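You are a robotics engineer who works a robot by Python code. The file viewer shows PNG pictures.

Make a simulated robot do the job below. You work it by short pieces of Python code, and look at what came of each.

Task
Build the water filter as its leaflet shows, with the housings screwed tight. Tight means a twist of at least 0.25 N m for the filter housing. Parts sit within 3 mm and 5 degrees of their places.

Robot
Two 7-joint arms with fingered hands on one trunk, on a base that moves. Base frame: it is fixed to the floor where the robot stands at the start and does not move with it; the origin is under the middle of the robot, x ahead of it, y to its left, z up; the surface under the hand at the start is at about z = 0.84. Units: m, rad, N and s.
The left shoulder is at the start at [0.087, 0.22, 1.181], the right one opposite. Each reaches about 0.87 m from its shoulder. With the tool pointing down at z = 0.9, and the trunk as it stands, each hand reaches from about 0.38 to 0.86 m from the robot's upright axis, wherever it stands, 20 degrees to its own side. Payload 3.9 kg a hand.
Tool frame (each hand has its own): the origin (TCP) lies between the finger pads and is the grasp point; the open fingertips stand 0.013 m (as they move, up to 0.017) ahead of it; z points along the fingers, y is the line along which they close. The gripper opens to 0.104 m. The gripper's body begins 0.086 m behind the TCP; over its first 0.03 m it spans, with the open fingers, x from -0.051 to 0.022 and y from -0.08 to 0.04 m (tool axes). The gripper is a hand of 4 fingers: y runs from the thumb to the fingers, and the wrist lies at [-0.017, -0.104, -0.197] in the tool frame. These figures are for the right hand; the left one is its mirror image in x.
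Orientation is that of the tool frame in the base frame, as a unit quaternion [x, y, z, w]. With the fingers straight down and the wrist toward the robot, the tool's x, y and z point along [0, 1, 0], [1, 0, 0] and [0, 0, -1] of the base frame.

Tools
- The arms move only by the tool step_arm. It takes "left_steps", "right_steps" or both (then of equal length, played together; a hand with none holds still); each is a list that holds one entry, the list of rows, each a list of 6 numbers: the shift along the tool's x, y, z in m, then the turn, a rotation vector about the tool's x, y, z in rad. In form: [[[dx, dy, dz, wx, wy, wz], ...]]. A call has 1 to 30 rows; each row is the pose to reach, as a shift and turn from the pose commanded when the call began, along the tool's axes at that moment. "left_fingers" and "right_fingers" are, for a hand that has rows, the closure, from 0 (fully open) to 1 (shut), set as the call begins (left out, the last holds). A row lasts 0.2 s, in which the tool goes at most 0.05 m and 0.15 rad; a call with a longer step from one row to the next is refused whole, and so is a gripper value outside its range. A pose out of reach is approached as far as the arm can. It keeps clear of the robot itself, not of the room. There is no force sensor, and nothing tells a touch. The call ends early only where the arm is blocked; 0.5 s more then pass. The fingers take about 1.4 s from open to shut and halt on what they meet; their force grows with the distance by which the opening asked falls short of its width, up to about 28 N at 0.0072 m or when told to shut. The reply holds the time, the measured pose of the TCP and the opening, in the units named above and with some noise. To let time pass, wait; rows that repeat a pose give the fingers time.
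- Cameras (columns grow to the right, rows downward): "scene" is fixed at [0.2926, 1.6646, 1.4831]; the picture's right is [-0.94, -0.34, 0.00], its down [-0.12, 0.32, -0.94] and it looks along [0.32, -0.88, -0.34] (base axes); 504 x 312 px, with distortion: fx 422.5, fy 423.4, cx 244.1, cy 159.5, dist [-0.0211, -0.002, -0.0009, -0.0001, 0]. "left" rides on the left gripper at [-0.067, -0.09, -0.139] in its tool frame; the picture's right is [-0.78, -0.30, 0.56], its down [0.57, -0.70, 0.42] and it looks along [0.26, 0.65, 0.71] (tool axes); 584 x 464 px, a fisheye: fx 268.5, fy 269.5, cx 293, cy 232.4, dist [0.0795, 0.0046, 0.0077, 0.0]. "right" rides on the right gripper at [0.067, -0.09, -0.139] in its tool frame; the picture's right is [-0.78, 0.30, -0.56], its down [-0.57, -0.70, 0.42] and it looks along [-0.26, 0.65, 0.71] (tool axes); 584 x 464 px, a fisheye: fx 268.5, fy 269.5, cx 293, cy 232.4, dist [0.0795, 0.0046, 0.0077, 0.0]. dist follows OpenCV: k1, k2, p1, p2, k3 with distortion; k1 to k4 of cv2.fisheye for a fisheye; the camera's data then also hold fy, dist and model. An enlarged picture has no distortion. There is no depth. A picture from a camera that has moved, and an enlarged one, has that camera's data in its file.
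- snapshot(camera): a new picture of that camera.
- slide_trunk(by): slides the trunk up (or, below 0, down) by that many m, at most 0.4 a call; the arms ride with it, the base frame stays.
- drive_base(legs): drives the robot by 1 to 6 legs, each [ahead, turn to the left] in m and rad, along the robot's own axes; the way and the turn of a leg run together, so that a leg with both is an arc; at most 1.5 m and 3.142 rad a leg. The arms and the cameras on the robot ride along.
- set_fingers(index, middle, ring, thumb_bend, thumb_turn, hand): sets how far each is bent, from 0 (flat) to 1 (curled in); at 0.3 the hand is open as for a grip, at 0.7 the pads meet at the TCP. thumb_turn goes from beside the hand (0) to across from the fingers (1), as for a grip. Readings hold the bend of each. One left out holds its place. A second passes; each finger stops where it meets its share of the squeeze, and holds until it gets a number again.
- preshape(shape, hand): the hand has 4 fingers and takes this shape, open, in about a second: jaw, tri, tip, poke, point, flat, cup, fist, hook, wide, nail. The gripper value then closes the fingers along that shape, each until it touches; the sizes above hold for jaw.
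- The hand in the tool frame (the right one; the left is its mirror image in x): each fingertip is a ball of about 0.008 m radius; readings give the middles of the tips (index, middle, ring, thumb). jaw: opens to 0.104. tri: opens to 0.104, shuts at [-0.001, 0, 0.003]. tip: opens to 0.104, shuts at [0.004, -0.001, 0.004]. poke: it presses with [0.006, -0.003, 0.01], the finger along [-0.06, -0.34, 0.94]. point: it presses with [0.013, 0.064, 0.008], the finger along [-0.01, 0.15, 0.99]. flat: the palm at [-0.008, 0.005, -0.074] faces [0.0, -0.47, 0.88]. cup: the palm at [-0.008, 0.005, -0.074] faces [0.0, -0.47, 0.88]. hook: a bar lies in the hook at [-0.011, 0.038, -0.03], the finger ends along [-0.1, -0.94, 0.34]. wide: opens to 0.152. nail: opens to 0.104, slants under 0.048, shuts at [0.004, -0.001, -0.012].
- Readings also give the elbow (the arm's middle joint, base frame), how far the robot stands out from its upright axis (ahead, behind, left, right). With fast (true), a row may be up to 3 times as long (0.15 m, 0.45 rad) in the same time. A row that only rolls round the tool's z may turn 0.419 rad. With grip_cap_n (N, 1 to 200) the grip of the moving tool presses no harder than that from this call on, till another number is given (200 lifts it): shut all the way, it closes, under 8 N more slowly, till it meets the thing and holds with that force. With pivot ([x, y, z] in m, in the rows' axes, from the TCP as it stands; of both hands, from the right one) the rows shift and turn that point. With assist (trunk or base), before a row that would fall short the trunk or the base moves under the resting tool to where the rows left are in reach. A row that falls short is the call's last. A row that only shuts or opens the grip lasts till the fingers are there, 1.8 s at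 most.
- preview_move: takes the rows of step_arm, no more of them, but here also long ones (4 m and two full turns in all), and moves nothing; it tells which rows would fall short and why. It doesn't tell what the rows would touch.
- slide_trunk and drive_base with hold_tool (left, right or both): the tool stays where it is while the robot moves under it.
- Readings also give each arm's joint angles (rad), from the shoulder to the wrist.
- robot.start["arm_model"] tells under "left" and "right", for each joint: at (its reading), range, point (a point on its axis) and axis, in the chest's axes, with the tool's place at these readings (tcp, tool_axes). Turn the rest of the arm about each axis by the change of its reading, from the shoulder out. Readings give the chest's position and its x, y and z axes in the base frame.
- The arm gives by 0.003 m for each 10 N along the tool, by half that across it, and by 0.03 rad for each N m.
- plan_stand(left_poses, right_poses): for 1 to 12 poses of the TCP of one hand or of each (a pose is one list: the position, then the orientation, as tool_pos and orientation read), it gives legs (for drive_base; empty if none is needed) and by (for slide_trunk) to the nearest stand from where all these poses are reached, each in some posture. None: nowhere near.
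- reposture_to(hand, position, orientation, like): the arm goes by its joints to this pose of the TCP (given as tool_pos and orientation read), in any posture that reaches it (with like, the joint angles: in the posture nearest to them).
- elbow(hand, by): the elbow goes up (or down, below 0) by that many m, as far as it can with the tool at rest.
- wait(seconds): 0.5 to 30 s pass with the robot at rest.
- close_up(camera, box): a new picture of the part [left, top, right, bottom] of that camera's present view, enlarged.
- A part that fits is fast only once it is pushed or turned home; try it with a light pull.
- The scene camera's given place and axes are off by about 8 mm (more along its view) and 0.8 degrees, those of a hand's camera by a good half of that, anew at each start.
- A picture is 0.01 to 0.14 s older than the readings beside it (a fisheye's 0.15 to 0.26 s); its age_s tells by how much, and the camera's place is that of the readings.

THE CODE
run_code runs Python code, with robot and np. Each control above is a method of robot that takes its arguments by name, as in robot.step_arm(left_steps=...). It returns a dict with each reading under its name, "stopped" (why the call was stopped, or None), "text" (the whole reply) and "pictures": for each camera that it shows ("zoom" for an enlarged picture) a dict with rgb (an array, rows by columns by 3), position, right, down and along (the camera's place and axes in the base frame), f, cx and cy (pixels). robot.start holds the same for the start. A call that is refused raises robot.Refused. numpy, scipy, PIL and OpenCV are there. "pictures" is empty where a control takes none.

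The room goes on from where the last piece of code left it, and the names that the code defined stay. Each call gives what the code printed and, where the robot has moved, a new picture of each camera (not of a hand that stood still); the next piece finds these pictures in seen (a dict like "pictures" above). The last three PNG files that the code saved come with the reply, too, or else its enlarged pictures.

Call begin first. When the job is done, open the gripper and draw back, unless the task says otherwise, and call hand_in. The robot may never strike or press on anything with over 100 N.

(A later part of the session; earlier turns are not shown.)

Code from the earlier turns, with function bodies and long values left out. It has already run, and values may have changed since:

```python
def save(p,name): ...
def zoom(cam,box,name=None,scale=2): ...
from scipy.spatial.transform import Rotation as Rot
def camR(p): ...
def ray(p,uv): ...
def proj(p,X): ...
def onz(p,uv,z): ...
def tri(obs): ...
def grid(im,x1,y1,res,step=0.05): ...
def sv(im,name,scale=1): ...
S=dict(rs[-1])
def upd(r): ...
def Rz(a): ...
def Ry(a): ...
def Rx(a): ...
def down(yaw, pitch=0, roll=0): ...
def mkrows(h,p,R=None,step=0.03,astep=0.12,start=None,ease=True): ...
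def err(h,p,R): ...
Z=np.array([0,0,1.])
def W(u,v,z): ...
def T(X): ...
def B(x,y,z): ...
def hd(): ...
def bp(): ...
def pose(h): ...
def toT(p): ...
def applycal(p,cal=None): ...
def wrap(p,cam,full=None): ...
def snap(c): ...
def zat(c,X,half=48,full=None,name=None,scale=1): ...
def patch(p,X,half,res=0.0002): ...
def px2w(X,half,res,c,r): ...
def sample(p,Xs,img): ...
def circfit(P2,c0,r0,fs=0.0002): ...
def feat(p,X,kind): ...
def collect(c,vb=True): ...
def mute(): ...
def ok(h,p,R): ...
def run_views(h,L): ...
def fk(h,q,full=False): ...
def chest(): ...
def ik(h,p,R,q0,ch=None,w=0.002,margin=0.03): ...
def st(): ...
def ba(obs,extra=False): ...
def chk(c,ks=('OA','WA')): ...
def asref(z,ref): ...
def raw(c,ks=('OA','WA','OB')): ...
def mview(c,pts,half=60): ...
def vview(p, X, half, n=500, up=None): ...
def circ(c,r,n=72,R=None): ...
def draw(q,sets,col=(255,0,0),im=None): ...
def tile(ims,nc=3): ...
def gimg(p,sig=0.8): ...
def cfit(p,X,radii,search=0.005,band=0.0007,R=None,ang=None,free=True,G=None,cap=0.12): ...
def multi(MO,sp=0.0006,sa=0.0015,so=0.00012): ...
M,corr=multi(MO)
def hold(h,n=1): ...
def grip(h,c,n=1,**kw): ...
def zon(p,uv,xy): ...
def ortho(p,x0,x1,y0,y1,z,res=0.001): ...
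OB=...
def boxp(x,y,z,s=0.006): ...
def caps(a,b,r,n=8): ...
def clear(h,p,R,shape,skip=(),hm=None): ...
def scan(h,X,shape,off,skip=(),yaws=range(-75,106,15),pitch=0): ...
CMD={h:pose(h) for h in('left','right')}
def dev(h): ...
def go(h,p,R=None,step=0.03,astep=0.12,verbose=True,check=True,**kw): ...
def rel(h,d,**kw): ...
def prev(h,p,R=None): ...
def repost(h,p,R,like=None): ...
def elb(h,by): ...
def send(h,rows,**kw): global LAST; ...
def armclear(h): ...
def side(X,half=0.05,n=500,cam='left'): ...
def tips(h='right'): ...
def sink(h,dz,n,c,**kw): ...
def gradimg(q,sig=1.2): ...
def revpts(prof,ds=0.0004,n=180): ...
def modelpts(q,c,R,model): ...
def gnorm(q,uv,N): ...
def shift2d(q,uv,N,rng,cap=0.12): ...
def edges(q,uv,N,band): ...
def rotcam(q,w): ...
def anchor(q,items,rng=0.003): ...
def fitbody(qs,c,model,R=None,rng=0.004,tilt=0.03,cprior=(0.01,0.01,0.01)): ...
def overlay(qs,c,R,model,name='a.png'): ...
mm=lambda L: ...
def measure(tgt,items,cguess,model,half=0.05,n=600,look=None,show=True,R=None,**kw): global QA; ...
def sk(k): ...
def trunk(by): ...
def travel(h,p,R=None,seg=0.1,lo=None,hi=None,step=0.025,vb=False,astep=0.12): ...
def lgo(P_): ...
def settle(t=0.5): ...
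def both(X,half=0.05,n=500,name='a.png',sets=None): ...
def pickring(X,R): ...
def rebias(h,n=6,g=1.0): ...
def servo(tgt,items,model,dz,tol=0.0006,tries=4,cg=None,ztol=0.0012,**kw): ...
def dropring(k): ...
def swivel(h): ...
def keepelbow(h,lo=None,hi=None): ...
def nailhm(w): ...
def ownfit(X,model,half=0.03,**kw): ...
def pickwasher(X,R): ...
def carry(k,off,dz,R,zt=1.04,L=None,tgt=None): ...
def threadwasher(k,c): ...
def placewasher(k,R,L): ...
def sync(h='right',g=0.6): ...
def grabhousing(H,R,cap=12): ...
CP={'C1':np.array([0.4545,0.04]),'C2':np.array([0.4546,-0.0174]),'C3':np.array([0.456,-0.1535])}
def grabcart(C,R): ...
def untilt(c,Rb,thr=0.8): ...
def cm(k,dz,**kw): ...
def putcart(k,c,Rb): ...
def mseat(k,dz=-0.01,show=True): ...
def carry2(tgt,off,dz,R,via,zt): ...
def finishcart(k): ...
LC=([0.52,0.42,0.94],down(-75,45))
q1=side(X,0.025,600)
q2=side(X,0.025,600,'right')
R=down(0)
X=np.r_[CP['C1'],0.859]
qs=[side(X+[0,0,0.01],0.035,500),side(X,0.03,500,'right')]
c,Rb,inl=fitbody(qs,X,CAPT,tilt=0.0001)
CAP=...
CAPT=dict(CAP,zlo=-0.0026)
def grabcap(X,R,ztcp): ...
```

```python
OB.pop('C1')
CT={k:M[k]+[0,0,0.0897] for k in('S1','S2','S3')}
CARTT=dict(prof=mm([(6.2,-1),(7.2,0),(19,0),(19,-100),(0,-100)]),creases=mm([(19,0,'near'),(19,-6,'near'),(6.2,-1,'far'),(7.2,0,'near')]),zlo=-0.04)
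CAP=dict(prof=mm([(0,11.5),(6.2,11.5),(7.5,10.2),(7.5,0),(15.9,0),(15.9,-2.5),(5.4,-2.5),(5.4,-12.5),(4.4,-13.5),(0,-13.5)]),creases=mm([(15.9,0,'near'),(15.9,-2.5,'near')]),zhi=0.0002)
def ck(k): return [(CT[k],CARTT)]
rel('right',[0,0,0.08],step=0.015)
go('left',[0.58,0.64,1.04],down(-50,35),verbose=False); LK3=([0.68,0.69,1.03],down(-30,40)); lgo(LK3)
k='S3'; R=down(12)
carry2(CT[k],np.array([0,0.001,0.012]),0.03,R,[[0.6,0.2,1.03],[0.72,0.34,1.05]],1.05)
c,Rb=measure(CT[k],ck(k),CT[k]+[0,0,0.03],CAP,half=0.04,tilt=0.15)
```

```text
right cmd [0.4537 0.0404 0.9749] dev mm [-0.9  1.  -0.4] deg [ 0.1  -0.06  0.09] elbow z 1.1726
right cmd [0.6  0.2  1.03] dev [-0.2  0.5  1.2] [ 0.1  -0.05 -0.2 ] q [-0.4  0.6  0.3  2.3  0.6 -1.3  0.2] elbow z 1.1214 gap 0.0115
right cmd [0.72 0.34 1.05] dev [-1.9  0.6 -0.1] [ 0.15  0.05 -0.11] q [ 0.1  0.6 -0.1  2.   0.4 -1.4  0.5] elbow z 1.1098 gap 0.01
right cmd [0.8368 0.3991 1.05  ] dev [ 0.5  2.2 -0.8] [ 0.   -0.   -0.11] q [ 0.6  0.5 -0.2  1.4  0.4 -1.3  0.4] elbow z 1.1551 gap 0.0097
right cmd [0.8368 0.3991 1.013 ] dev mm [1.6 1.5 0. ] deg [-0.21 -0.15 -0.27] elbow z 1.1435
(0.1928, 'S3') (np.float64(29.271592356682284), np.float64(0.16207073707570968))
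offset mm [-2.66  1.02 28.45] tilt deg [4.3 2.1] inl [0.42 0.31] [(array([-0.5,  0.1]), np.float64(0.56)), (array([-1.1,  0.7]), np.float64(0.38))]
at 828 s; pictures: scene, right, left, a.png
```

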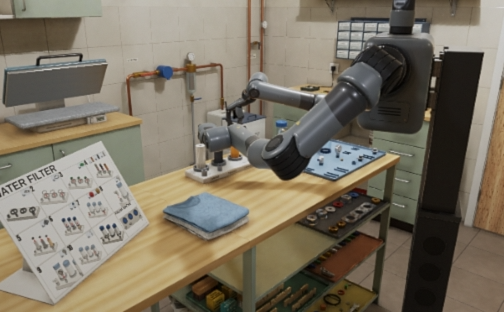

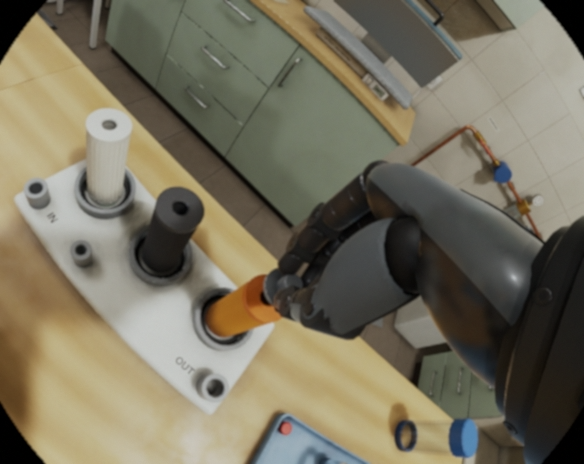

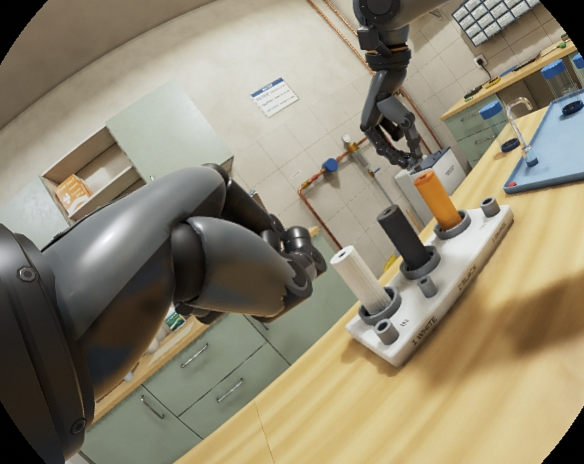

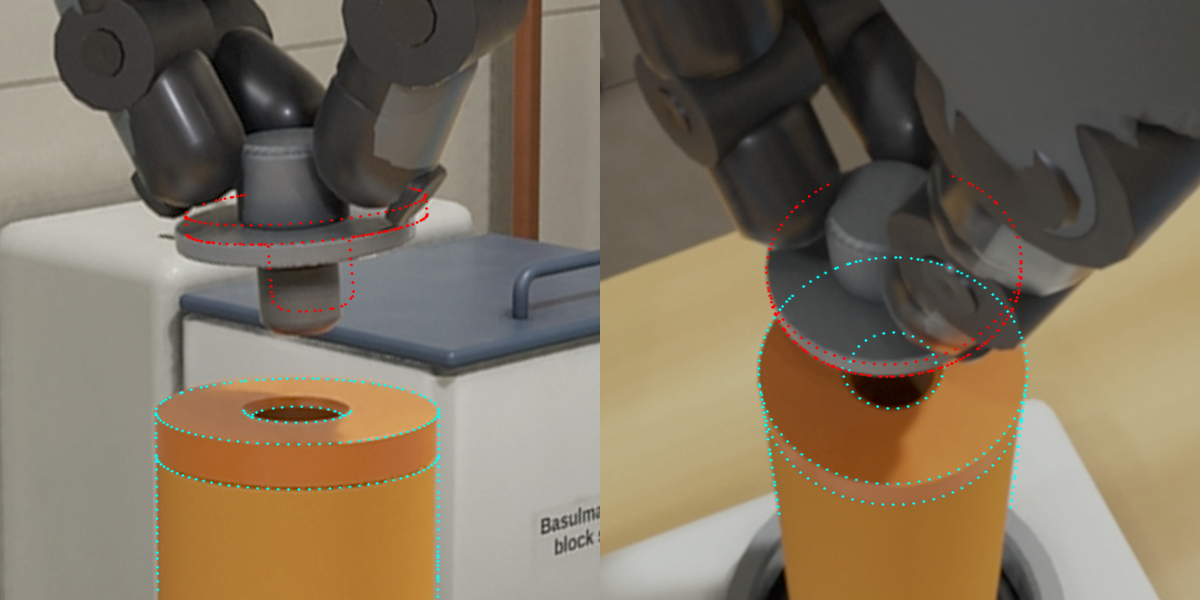

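```python
R1=Rot.from_rotvec(np.cross(Z,[0.06,0.06,1])).as_matrix()
c,Rb,inl=fitbody(QA,CT[k]+[-0.0008,0.001,0.0255],CAP,R=R1,rng=0.001,tilt=0.2); print((c-CT[k])*1000,np.degrees(Rb[:2,2]),inl); overlay(QA,c,Rb,CAP)
print('tip of stem',(c+Rb@[0,0,-0.0135]-CT[k])*1000)
```

```text
[-0.4053  0.6873 25.9378] [1.2843 4.0664] [np.float64(0.57), np.float64(0.28)]
tip of stem [-0.7079 -0.2708 12.4753]
at 828 s; pictures: a.png
```

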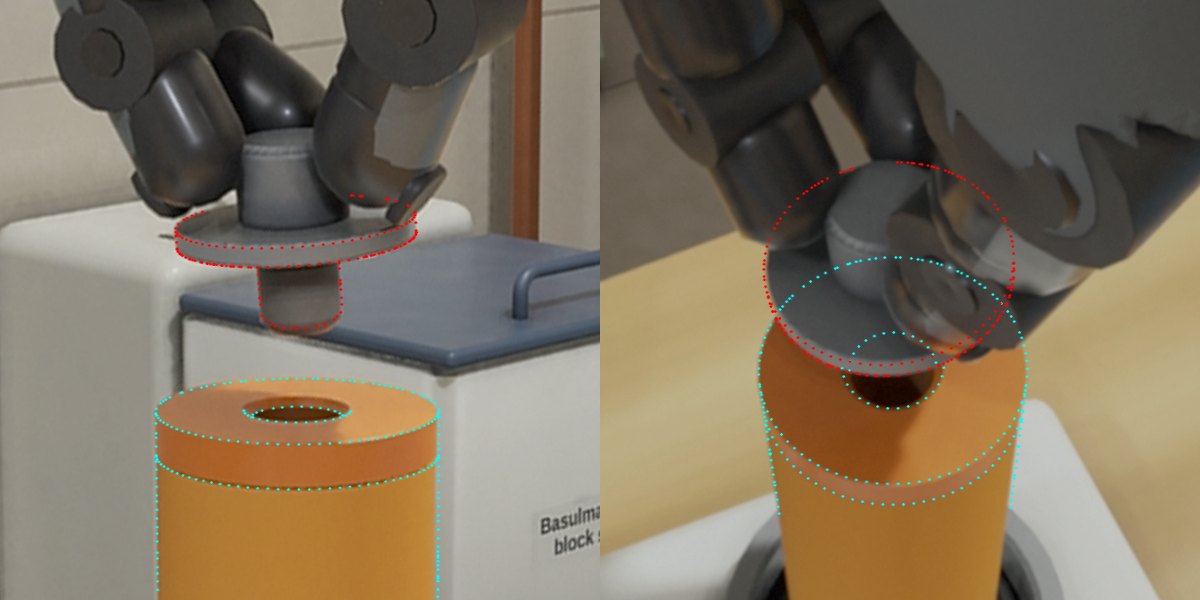

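```python
CAP=dict(prof=mm([(0,11.5),(6.2,11.5),(7.5,10.2),(7.5,0),(15.9,0),(15.9,-2.5),(5.4,-2.5),(5.4,-13.2),(4.2,-14.5),(0,-14.5)]),creases=mm([(15.9,0,'near'),(15.9,-2.5,'near')]),zhi=0.0002)
rel('right',[0.0006,0.0001,-0.0098],step=0.004)
c,Rb=measure(CT[k],ck(k),c+[0.0006,0,-0.0098],CAP,half=0.04,tilt=0.15,R=Rb,rng=0.0015,show=False)
tip=c+Rb@[0,0,-0.0145]-CT[k]; print(tip*1000)
if np.hypot(*tip[:2])<0.0015:
    rel('right',[-tip[0]*0.6,-tip[1]*0.6-0.0003,-0.0095],step=0.002)
    c,Rb=measure(CT[k],ck(k),CT[k]+[0,0,c[2]-CT[k][2]-0.0095],CAP,half=0.04,tilt=0.15,R=Rb,rng=0.0015)
else: overlay(QA,c,Rb,CAP)
```

```text
right cmd [0.8383 0.4001 1.0032] dev mm [-0.8  0.5  0.4] deg [-0.21 -0.15 -0.27] elbow z 1.1447
offset mm [-0.89 -0.57 17.99] tilt deg [2.2 7.6] inl [0.36 0.34] [(array([-0.5,  0.3]), np.float64(0.49)), (array([-0.1, -0.6]), np.float64(0.36))]
[-1.4549 -2.4959  3.6308]
at 829 s; pictures: scene, right, a.png
```

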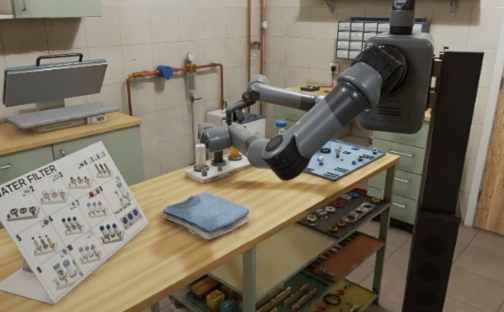

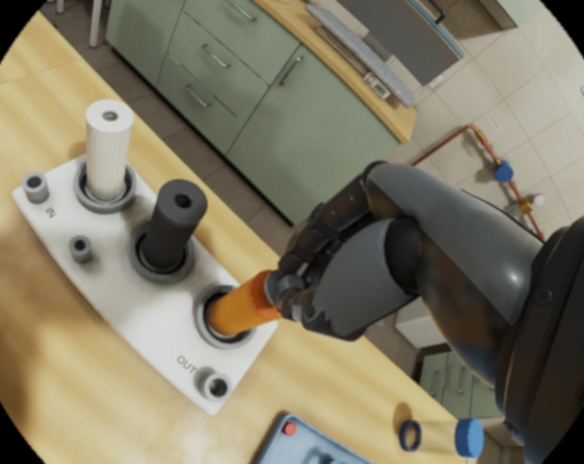

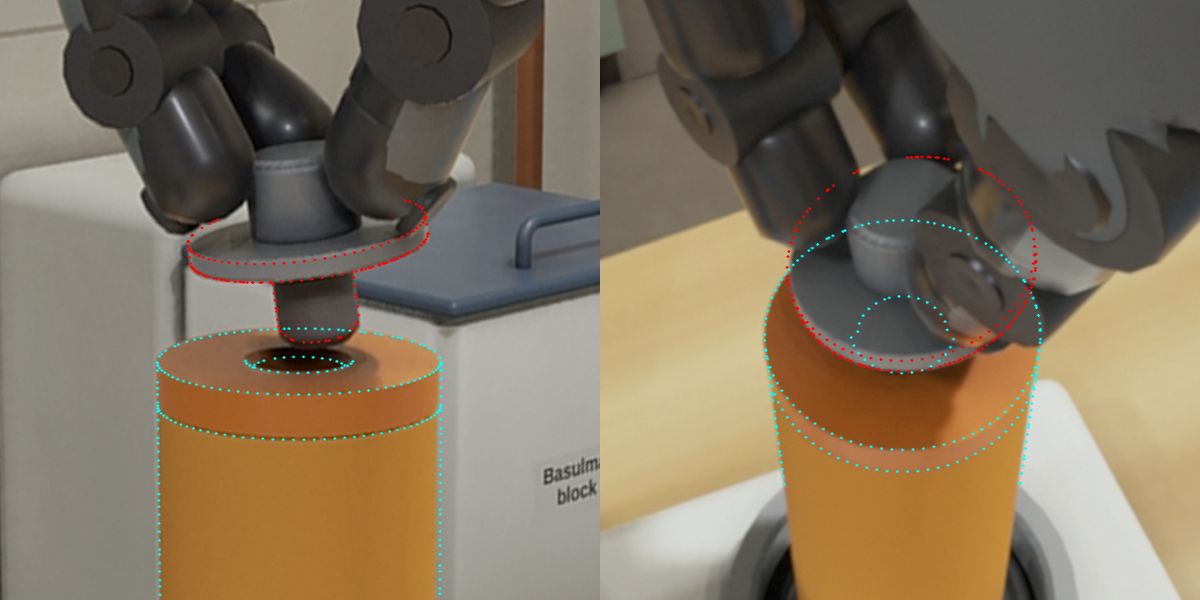

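```python
rel('right',[0.0013,0.0024,-0.001])
rel('right',[0,0,-0.006],step=0.002)
c,Rb=measure(CT[k],ck(k),c+[0.0013,0.0024,-0.007],dict(CAP,zlo=-0.011),half=0.04,tilt=0.15,R=Rb,rng=0.0015)
tip=c+Rb@[0,0,-0.0145]-CT[k]; print(tip*1000)
```

```text
right cmd [0.8396 0.4025 1.0022] dev mm [-1.3  0.8 -0.4] deg [-0.21 -0.15 -0.27] elbow z 1.1444
right cmd [0.8396 0.4025 0.9962] dev mm [-0.5  0.1  0.4] deg [-0.21 -0.15 -0.27] elbow z 1.1471
offset mm [ 0.83  1.6  10.95] tilt deg [2.  5.5] inl [0.45 0.36] [(array([-0.4,  0. ]), np.float64(0.54)), (array([ 0.3, -0.6]), np.float64(0.34))]
[ 0.3179  0.2056 -3.4723]
at 831 s; pictures: scene, right, a.png
```

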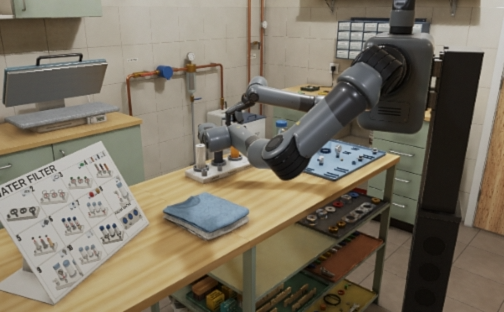

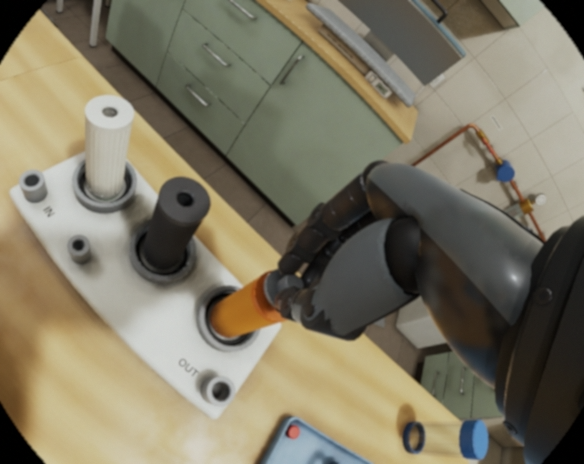

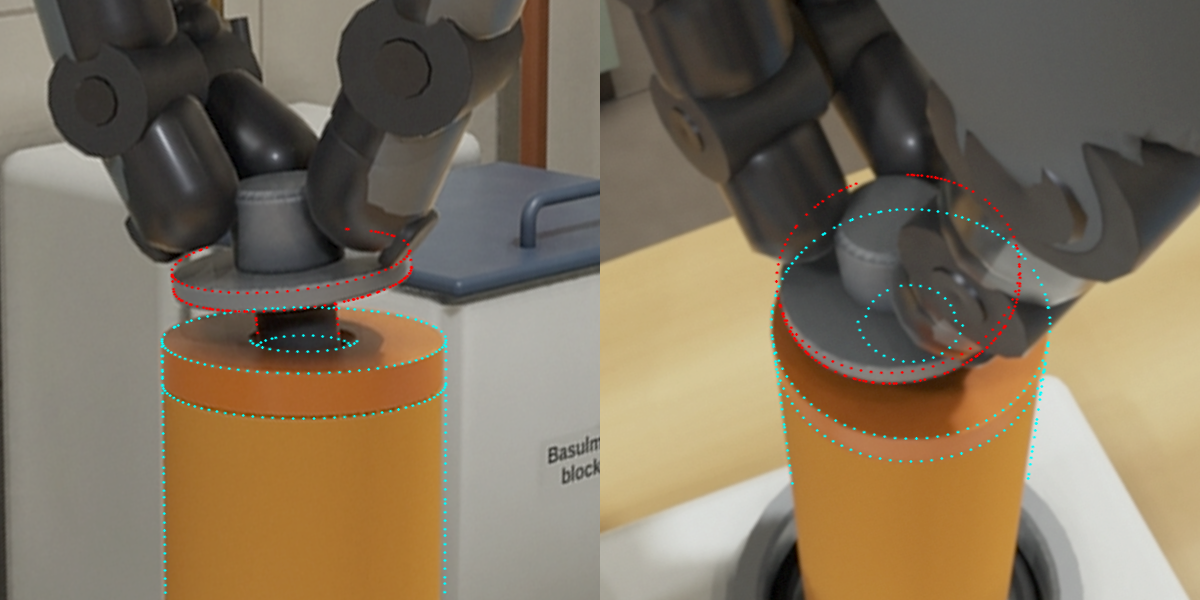

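```python
def endcap(k,c):
    e=CT[k]-c
    rel('right',[e[0]*0.8,e[1]*0.8,e[2]+0.0025+0.002],step=0.002,verbose=False); rel('right',[0,0,-0.004],step=0.002)
    c,Rb=measure(CT[k],ck(k),CT[k]+[0,0,0.0027],dict(CAP,zlo=-0.003),half=0.04,tilt=0.1,rng=0.001,show=False,n=500); q0=QA[0]
    rel('right',[0,0,0.002],verbose=False); grip('right',0.66,2); rel('right',[0,0,0.035],step=0.01,verbose=False)
    c,Rb=measure(CT[k],ck(k),CT[k]+[0,0,0.0027],CAPT,half=0.04,tilt=0.1,rng=0.001,show=False,n=500)
    sv(np.hstack([q0['rgb'],QA[0]['rgb'],QA[1]['rgb']]),'a.png',0.85)
    OB[k]=[(M[k][0],M[k][1],0.033,0.8813),(M[k][0],M[k][1],0.019,0.974),(M[k][0],M[k][1],0.0075,0.985)]
CAPT=dict(prof=mm([(0,11.5),(6.2,11.5),(7.5,10.2),(7.5,0),(15.9,0),(15.9,-2.5),(0,-2.5)]),creases=mm([(15.9,0,'near'),(7.5,0,'near')]))
endcap('S3',c)
```

```text
right cmd [0.839  0.4012 0.9857] dev mm [-0.4  0.8  1.5] deg [-0.16 -0.31 -0.27] elbow z 1.1436
offset mm [0.1  0.54 2.94] tilt deg [ 1.  -0.6] inl [0.69 0.39] [(array([-1.9, -0.6]), np.float64(0.41)), (array([-0.7, -0.8]), np.float64(0.34))]
offset mm [0.42 0.28 2.99] tilt deg [-0.4 -0.6] inl [0.49 0.67] [(array([-1.3, -0.3]), np.float64(0.44)), (array([ 0.5, -0.2]), np.float64(0.31))]
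at 838 s; pictures: scene, right, a.png
```

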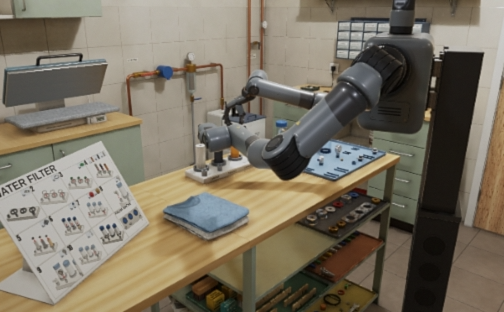

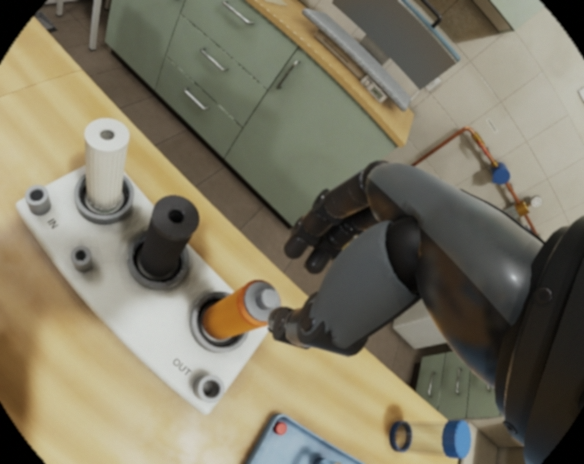

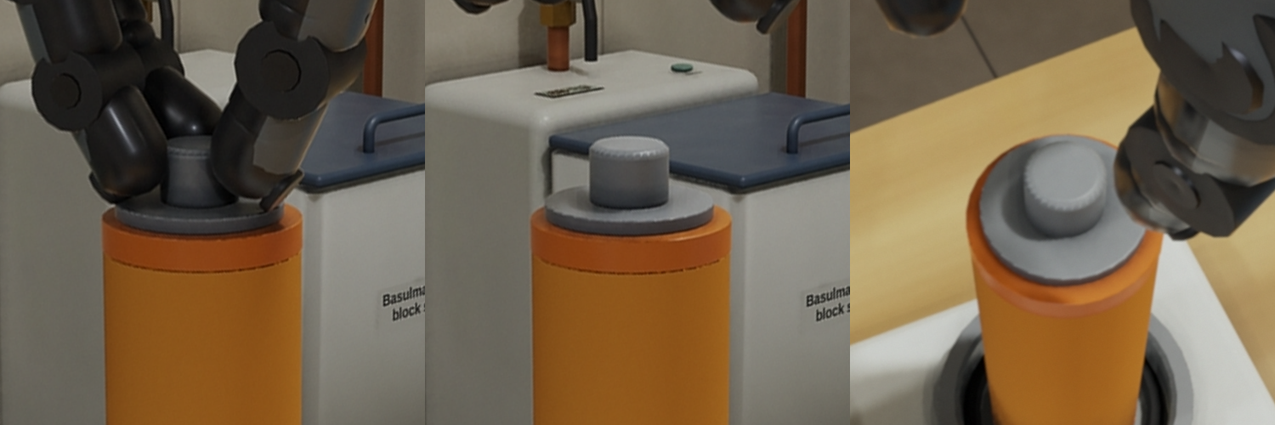

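```python
rel('right',[0,0,0.03],step=0.02)
travel('right',[0.66,0.25,1.04],down(5))
upd(robot.preshape(shape='tip',hand='right')); grip('right',0.7,grip_cap_n=5)
go('left',[0.58,0.64,1.04],down(-50,35),verbose=False); lgo(LC)
POFF=np.array([0.0042,-0.0012,0])
R=down(0); X=np.r_[CP['C2'],0.859]
travel('right',X-R@POFF+[0,0,0.15],R); go('right',X-R@POFF+[0,0,0.04],R,step=0.02); sync()
c,q=ownfit(X,CAPT); X=(X+c)/2; print(tips()[[0,3]])
def grabcap(X,R,ztcp):
    go('right',np.r_[X[:2],ztcp+0.008]-R@POFF,R,step=0.007,verbose=False); sync()
    go('right',np.r_[X[:2],ztcp]-R@POFF,R,step=0.004); settle()
    q0=side(X+[0,0,0.008],0.035,400)
    grip('right',1.0,2,grip_cap_n=5); settle(); print(S['right_finger_gap'],S['right_fingertips'],dev('right')[0])
    rel('right',[0,0,0.017],step=0.003); settle(); print(S['right_finger_gap'])
    q1=side(X+[0,0,0.02],0.035,400)
    settle(4); print(S['right_finger_gap'],S['right_fingertips'])
    q2=side(X+[0,0,0.02],0.035,400); q3=side(X+[0,0,0.02],0.035,400,'right')
    sv(np.hstack([q0['rgb'],q1['rgb'],q2['rgb'],q3['rgb']]),'a.png',0.9)
grabcap(X,R,0.8712)
```

```text
right cmd [0.839  0.4012 1.0527] dev mm [-1.1  0.1  0.3] deg [-0.11 -0.2  -0.2 ] elbow z 1.1566
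right cmd [0.66 0.25 1.04] dev [-2.3 -0.4 -0.7] [-0.    0.   -0.05] q [-0.2  0.9  0.   2.2  0.5 -1.2  0.7] elbow z 1.1675 gap 0.0367
right cmd [ 0.4558 -0.0216  1.009 ] dev [-0.7 -0.3  0.4] [-0.22 -0.13  0.24] q [-0.9  0.4  0.8  2.2  1.  -1.1 -0.2] elbow z 1.1845 gap 0.0301
right cmd [ 0.4558 -0.0216  0.899 ] dev mm [-2.3  0.4 -0.3] deg [-0.06 -0.1   0.34] elbow z 1.1567
own cam [ 0.454  -0.0167  0.859 ] [np.float64(0.55)]
[[ 0.4751 -0.012   0.8946]
 [ 0.4277 -0.022   0.8952]]
right cmd [ 0.4555 -0.0212  0.8712] dev mm [-0.3  0.4  0.2] deg [-0.06 -0.1   0.24] elbow z 1.1476
0.0098 [[0.0079, 0.0142, 0.0054], [-0.011, -0.0025, -0.0545], [-0.03, -0.0064, -0.0615], [0.0005, -0.013, 0.0022]] [ 1.6485 -0.6831 -0.4   ]
right cmd [ 0.4555 -0.0212  0.8882] dev mm [-0.3 -0.8  0.5] deg [-0.16 -0.03  0.24] elbow z 1.1543
0.0114
0.0114 [[0.0076, 0.0127, 0.0052], [-0.0106, -0.0029, -0.0519], [-0.0304, -0.0059, -0.0602], [0.0007, -0.0149, 0.0032]]
at 870 s; pictures: scene, right, left, a.png
```

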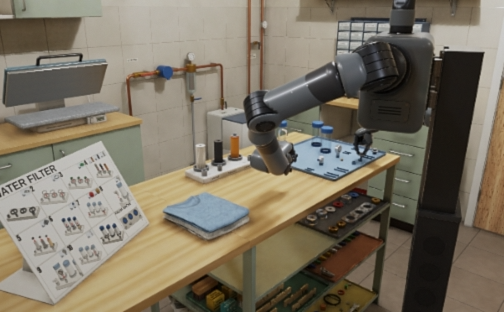

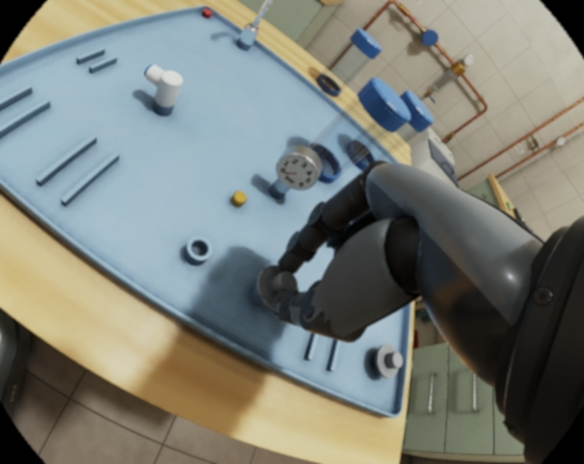

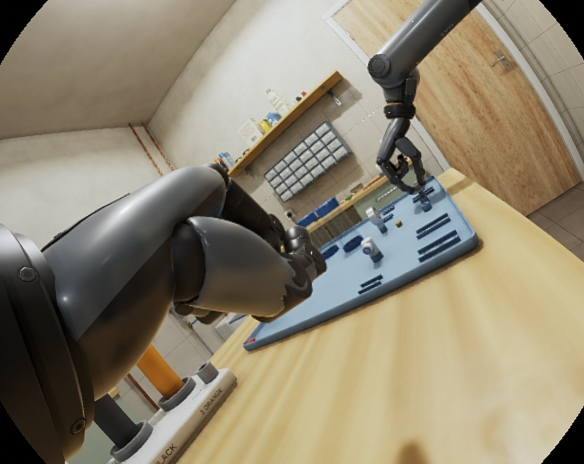

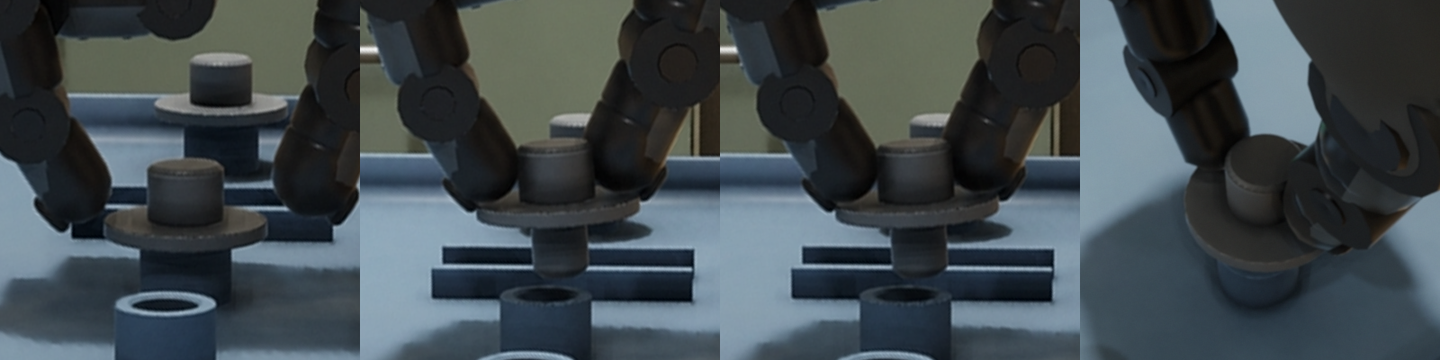

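```python
OB.pop('C2')
def refit(qs,cg,model,R=None,rng=0.004,tilt=0.15,spread=0.07):
    best=None; R=np.eye(3) if R is None else R
    for w in[(0,0),(spread,0),(-spread,0),(0,spread),(0,-spread)]:
        c,Rb,inl=fitbody(qs,cg,model,R=Rot.from_rotvec([w[0],w[1],0]).as_matrix()@R,rng=rng,tilt=tilt)
        if best is None or sum(inl)>sum(best[2]): best=(c,Rb,inl)
    return best
def measure2(tgt,items,cg,model,half=0.04,R=None,rng=0.004,look=None,n=600,arng=0.003,**kw):
    global QA
    settle(); look=(np.array(tgt)+cg)/2 if look is None else look
    QA=[anchor(side(look,half,n,c),items,arng) for c in('left','right')]
    c,Rb,inl=refit(QA,cg,model,R,rng,**kw)
    print('offset mm',((c-tgt)*1000).round(2),'tilt deg',np.degrees(Rb[:2,2]).round(1),'inl',np.array(inl),[q['anch'] for q in QA]); overlay(QA,c,Rb,model)
    return c,Rb
def putcap(k):
    c,Rb=measure2(CT[k],ck(k),CT[k]+[0,0,0.029],CAP); tip=c+Rb@[0,0,-0.0145]-CT[k]
    for i in range(4):
        d=np.array([0,0,0.0025])-tip
        if np.linalg.norm(d[:2])>0.006: print('far'); return
        if i>0 and np.hypot(*tip[:2])<0.0009: break
        if i>0: d*=0.75
        rel('right',d,step=0.005,verbose=False); c,Rb=measure2(CT[k],ck(k),c+d,CAP,R=Rb,rng=0.002,spread=0.04); tip=c+Rb@[0,0,-0.0145]-CT[k]; print('tip',tip*1000)
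    if np.hypot(*tip[:2])>0.0012: return
    d=np.array([-tip[0]*0.5,-tip[1]*0.5,-0.004-tip[2]]); rel('right',d,step=0.002,verbose=False)
    c,Rb=measure2(CT[k],ck(k),c+d,dict(CAP,zlo=-0.01),R=Rb,rng=0.0015,spread=0.04); tip=c+Rb@[0,0,-0.0145]-CT[k]; print('tip',tip*1000)
    if tip[2]<-0.002 and np.hypot(*tip[:2])<0.0017: endcap(k,c); return True
rel('right',[0,0,0.08],step=0.015)
go('left',[0.58,0.64,1.04],down(-50,35),verbose=False); LK=([0.68,0.76,1.03],down(-30,40)); lgo(LK)
k='S2'; R=down(18)
carry2(CT[k],POFF+[0,0,0.0125],0.029,R,[[0.6,0.2,1.03],[0.72,0.4,1.06]],1.06)
print(putcap(k))
```

```text
right cmd [ 0.4555 -0.0212  0.9682] dev mm [ 0.2 -1.2  0.6] deg [-0.06 -0.1   0.24] elbow z 1.1693
right cmd [0.6  0.2  1.03] dev [1.8 1.9 0.9] [ 0.05  0.1  -0.25] q [-0.4  0.6  0.3  2.3  0.7 -1.3  0.1] elbow z 1.1274 gap 0.0113
right cmd [0.72 0.4  1.06] dev [-0.4 -0.8  0.7] [ 0.1  -0.05 -0.09] q [ 0.3  0.6 -0.2  1.9  0.4 -1.4  0.5] elbow z 1.1196 gap 0.0112
right cmd [0.844  0.4907 1.06  ] dev [-0.7 -1.6 -1. ] [ 0.05  0.1  -0.09] q [ 0.7  0.4 -0.3  1.3  0.4 -1.2  0.4] elbow z 1.1758 gap 0.0112
right cmd [0.844  0.4907 1.0125] dev mm [-0.1 -0.6  1. ] deg [ 0.1  -0.05 -0.09] elbow z 1.168
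(0.1826, 'S3') (np.float64(28.48245507505468), np.float64(0.1405148987952411))
offset mm [-1.52 -0.79 28.56] tilt deg [3.9 1.6] inl [0.6  0.42] [(array([ 0.1, -0.4]), np.float64(0.46)), (array([1.4, 0. ]), np.float64(0.4))]
offset mm [ 0.83  0.81 16.6 ] tilt deg [3.9 1.3] inl [0.58 0.49] [(array([ 0.3, -0.4]), np.float64(0.4)), (array([0.7, 0.3]), np.float64(0.4))]
tip [-0.1613  0.4676  2.1361]
offset mm [ 1.06  0.72 10.86] tilt deg [3.3 2. ] inl [0.54 0.46] [(array([-0.1, -0.5]), np.float64(0.4)), (array([-1.4,  0.6]), np.float64(0.43))]
tip [ 0.2212  0.2065 -3.6021]
right cmd [0.8456 0.4907 0.985 ] dev mm [0.3 0.8 2.5] deg [ 0.22 -0.35 -0.18] elbow z 1.1622
offset mm [2.02 0.81 1.45] tilt deg [-1.7 -0.9] inl [0.42 0.52] [(array([-0.5, -0.6]), np.float64(0.49)), (array([ 0.3, -0.2]), np.float64(0.43))]
offset mm [-0.16  0.44  2.84] tilt deg [-0.8  0.3] inl [0.72 0.61] [(array([ 0.2, -1. ]), np.float64(0.45)), (array([ 1.3, -0.5]), np.float64(0.42))]
True
at 897 s; pictures: scene, right, left, a.png
```

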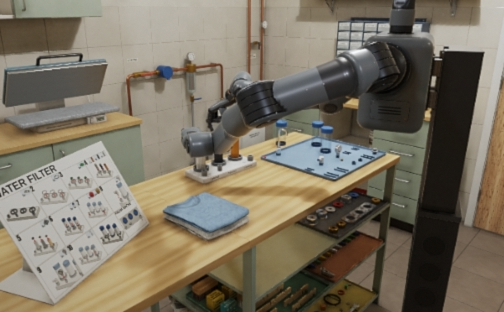

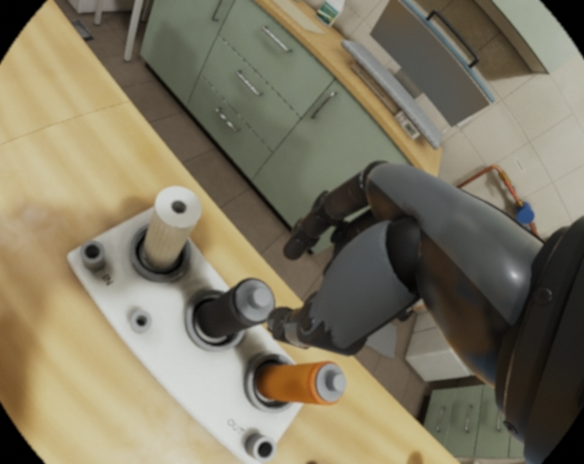

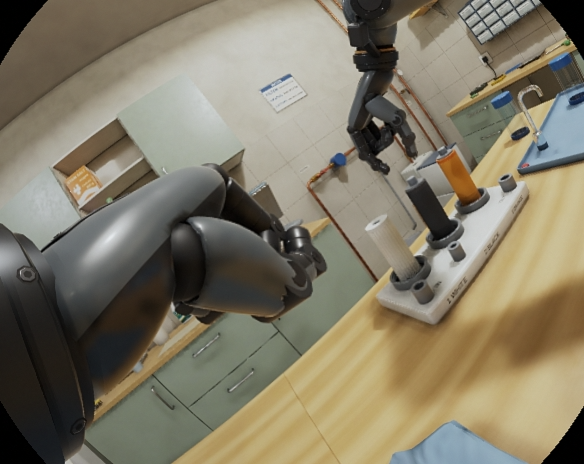

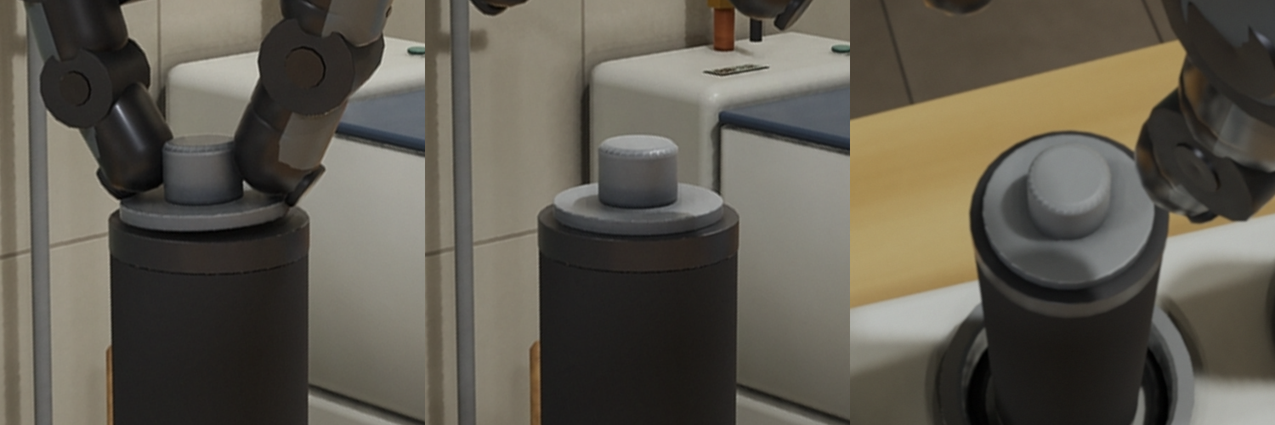

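```python
rel('right',[0,0,0.03],step=0.02)
travel('right',[0.66,0.25,1.04],down(5)); grip('right',0.7)
go('left',[0.58,0.64,1.04],down(-50,35),verbose=False); lgo(LC)
R=down(-15); X=np.r_[CP['C3'],0.859]
travel('right',[0.52,0.02,1.03],down(-5))
travel('right',X-R@POFF+[0,0,0.15],R); go('right',X-R@POFF+[0,0,0.04],R,step=0.02); sync()
c,q=ownfit(X,CAPT); print(tips()[[0,3]],swivel('right'))
assert np.linalg.norm(c-X)<0.003
X=(X+c)/2; grabcap(X,R,0.8712)
```

```text
right cmd [0.8456 0.4907 1.052 ] dev mm [ 0.1 -0.1  0.3] deg [ 0.06 -0.15 -0.18] elbow z 1.1744
right cmd [0.66 0.25 1.04] dev [-0.1 -1.7  0. ] [ 0.04 -0.16 -0.05] q [-0.3  1.   0.   2.2  0.5 -1.2  0.8] elbow z 1.1872 gap 0.0365
right cmd [0.52 0.02 1.03] dev [-1.2 -1.8  0.4] [-0.07 -0.09  0.09] q [-0.8  0.5  0.7  2.3  0.8 -1.1  0.2] elbow z 1.1834 gap 0.0331
right cmd [ 0.4561 -0.1579  1.009 ] dev [ 0.6  0.5 -1.5] [-0.01  0.16 -0.06] q [-0.7  0.5  1.   1.8  1.  -1.2 -0.2] elbow z 1.1561 gap 0.0331
right cmd [ 0.4561 -0.1579  0.899 ] dev mm [ 1.2 -0.7 -2. ] deg [-0.17  0.15  0.04] elbow z 1.1312
own cam [ 0.4552 -0.154   0.859 ] [np.float64(0.49)]
[[ 0.4822 -0.1567  0.8936]
 [ 0.4335 -0.1523  0.8945]] (np.float64(47.715172990288444), np.float64(0.16480976044374182))
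right cmd [ 0.4557 -0.1581  0.8712] dev mm [-0.4 -0.3  0.4] deg [-0.01  0.16 -0.16] elbow z 1.1261
0.0096 [[0.0078, 0.0136, 0.0051], [-0.0114, -0.0031, -0.0553], [-0.0299, -0.0055, -0.0618], [0.0004, -0.0141, 0.0032]] [ 0.1738 -0.2543  0.9   ]
right cmd [ 0.4557 -0.1581  0.8882] dev mm [-0.8  0.9 -0.4] deg [-0.01  0.16 -0.16] elbow z 1.1311
0.0095
0.0095 [[0.0078, 0.0136, 0.0051], [-0.0116, -0.0019, -0.0547], [-0.0298, -0.0051, -0.0632], [0.0004, -0.0141, 0.0032]]
at 931 s; pictures: scene, right, left, a.png
```

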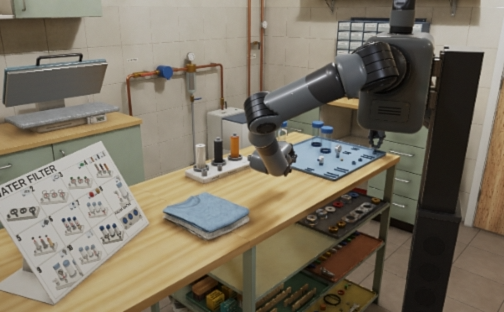

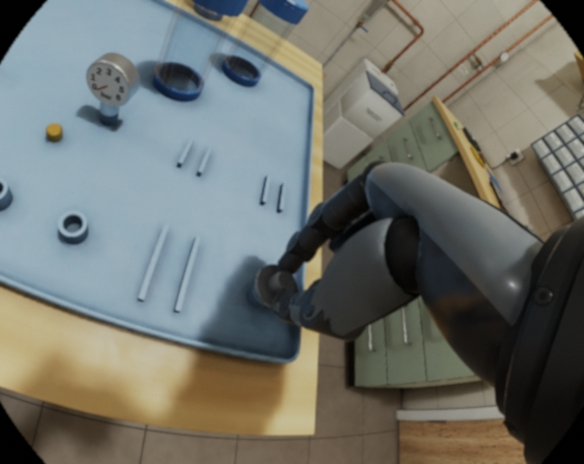

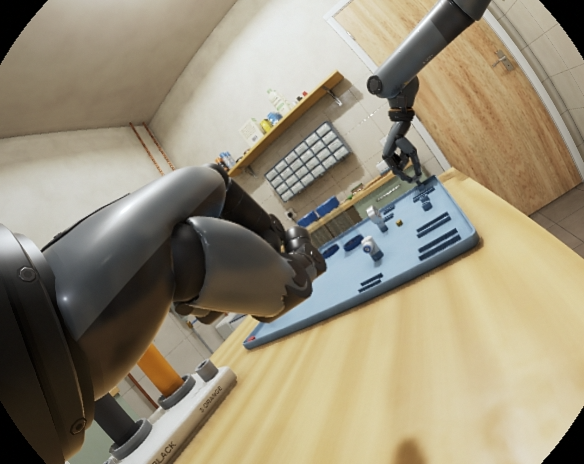

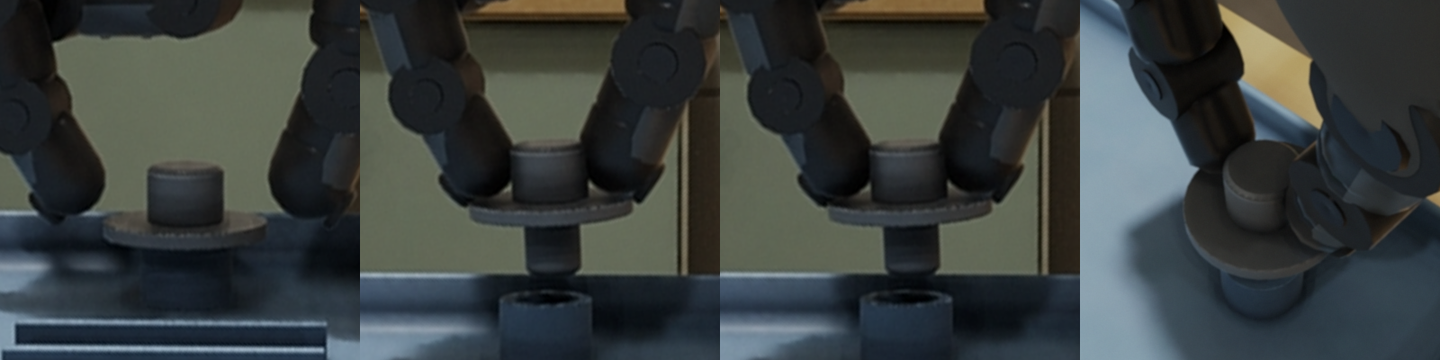

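```python
OB.pop('C3')
rel('right',[0,0,0.14],step=0.015)
go('left',[0.58,0.64,1.04],down(-50,35),verbose=False); LK1=([0.68,0.8,1.03],down(-22,40)); lgo(LK1)
k='S1'; R=down(24)
carry2(CT[k],POFF+[0,0,0.0125],0.029,R,[[0.52,0.02,1.03],[0.6,0.2,1.03],[0.72,0.44,1.06]],1.06)
print(putcap(k))
```

```text
right cmd [ 0.4557 -0.1581  1.0282] dev mm [-0.6 -0.8  1.6] deg [-0.17  0.15  0.09] elbow z 1.1634
right cmd [0.52 0.02 1.03] dev [-0.  -0.3  0.2] [-0.12 -0.32  0.31] q [-0.7  0.5  0.8  2.1  1.2 -1.3 -0.5] elbow z 1.1574 gap 0.0094
right cmd [0.6  0.2  1.03] dev [-1.2  0.1 -0.8] [-0.04 -0.11 -0.01] q [-0.4  0.6  0.4  2.3  0.8 -1.3 -0. ] elbow z 1.1238 gap 0.0094
right cmd [0.72 0.44 1.06] dev [0.9 0.4 1.4] [-0.08 -0.21 -0.01] q [ 0.3  0.5 -0.2  1.9  0.4 -1.4  0.4] elbow z 1.113 gap 0.0094
right cmd [0.8479 0.5858 1.06  ] dev [0.9 0.7 0. ] [-0.07  0.15  0.15] q [ 1.   0.4 -0.6  1.   0.5 -1.1  0.5] elbow z 1.2204 gap 0.0096
right cmd [0.8479 0.5858 1.0125] dev mm [0.6 1.4 0.2] deg [0.04 0.11 0.15] elbow z 1.2094
(0.1787, 'S2') (np.float64(34.210545917072594), np.float64(0.09880756879390928))
offset mm [-1.05  1.46 27.55] tilt deg [2.3 4.2] inl [0.42 0.44] [(array([0. , 1.3]), np.float64(0.49)), (array([ 0.4, -0.4]), np.float64(0.26))]
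offset mm [ 0.58  1.36 16.56] tilt deg [1.5 3.9] inl [0.55 0.28] [(array([0.1, 0.7]), np.float64(0.46)), (array([ 0.1, -0.7]), np.float64(0.32))]
tip [0.2018 0.3762 2.0945]
offset mm [-1.44  1.18 11.76] tilt deg [1.5 3.7] inl [0.5  0.35] [(array([0.7, 0.9]), np.float64(0.39)), (array([ 1. , -2.9]), np.float64(0.23))]
tip [-1.8205  0.2408 -2.7074]
None
at 956 s; pictures: scene, right, left, a.png
```

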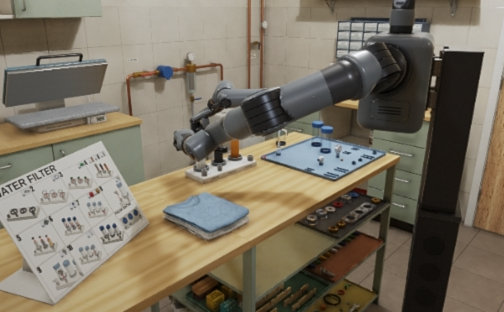

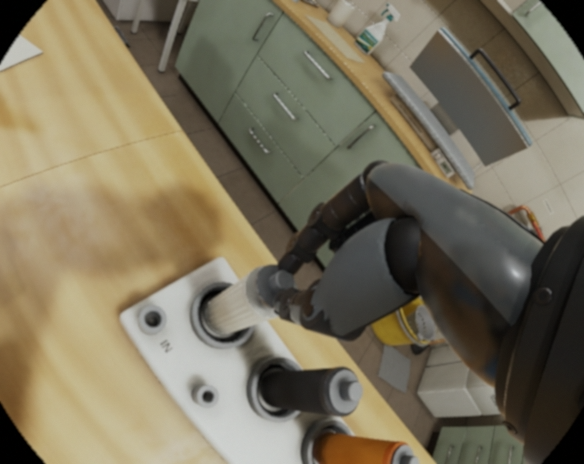

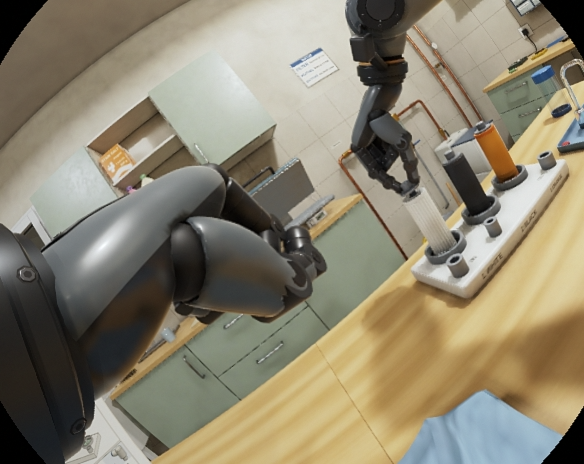

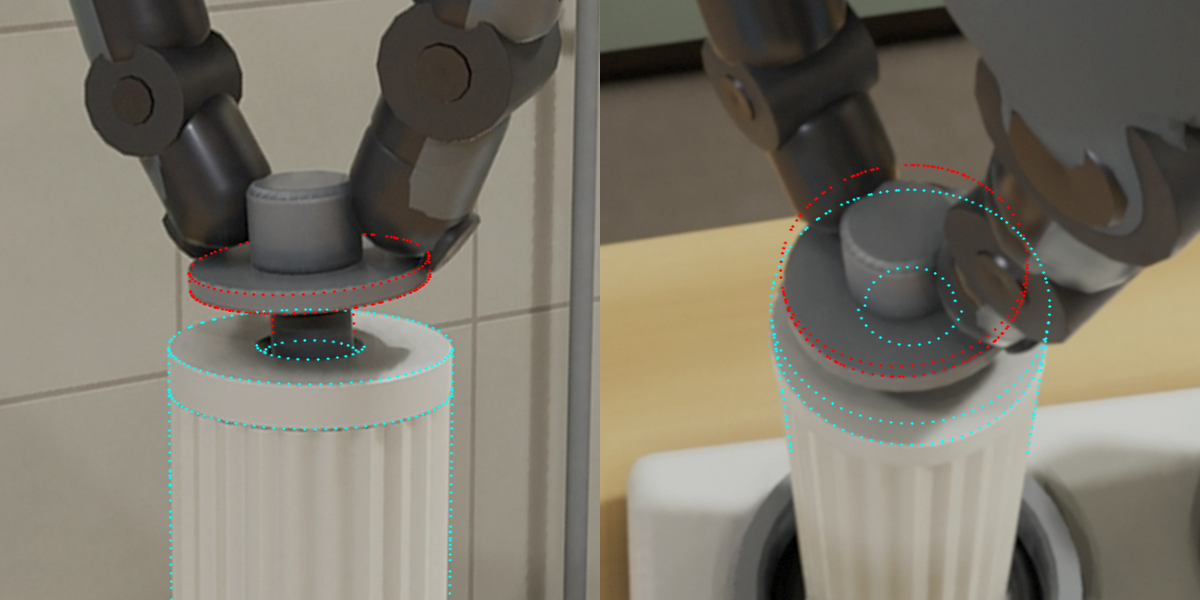

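```python
endcap('S1',CT['S1']+[0.0003,0.001,0.0115])
```

```text
right cmd [0.8496 0.5852 0.9849] dev mm [ 1.6 -0.5  2.9] deg [ 0.13 -0.3   0.15] elbow z 1.2041
offset mm [ 0.91 -0.36  1.93] tilt deg [-0.7 -0.7] inl [0.36 0.4 ] [(array([ 0.2, -1. ]), np.float64(0.47)), (array([0.8, 0.7]), np.float64(0.38))]
offset mm [-0.68  0.08  2.91] tilt deg [-1.  1.] inl [0.65 0.62] [(array([ 0.2, -1. ]), np.float64(0.34)), (array([ 0.5, -0.2]), np.float64(0.45))]
at 962 s; pictures: scene, right, a.png
```

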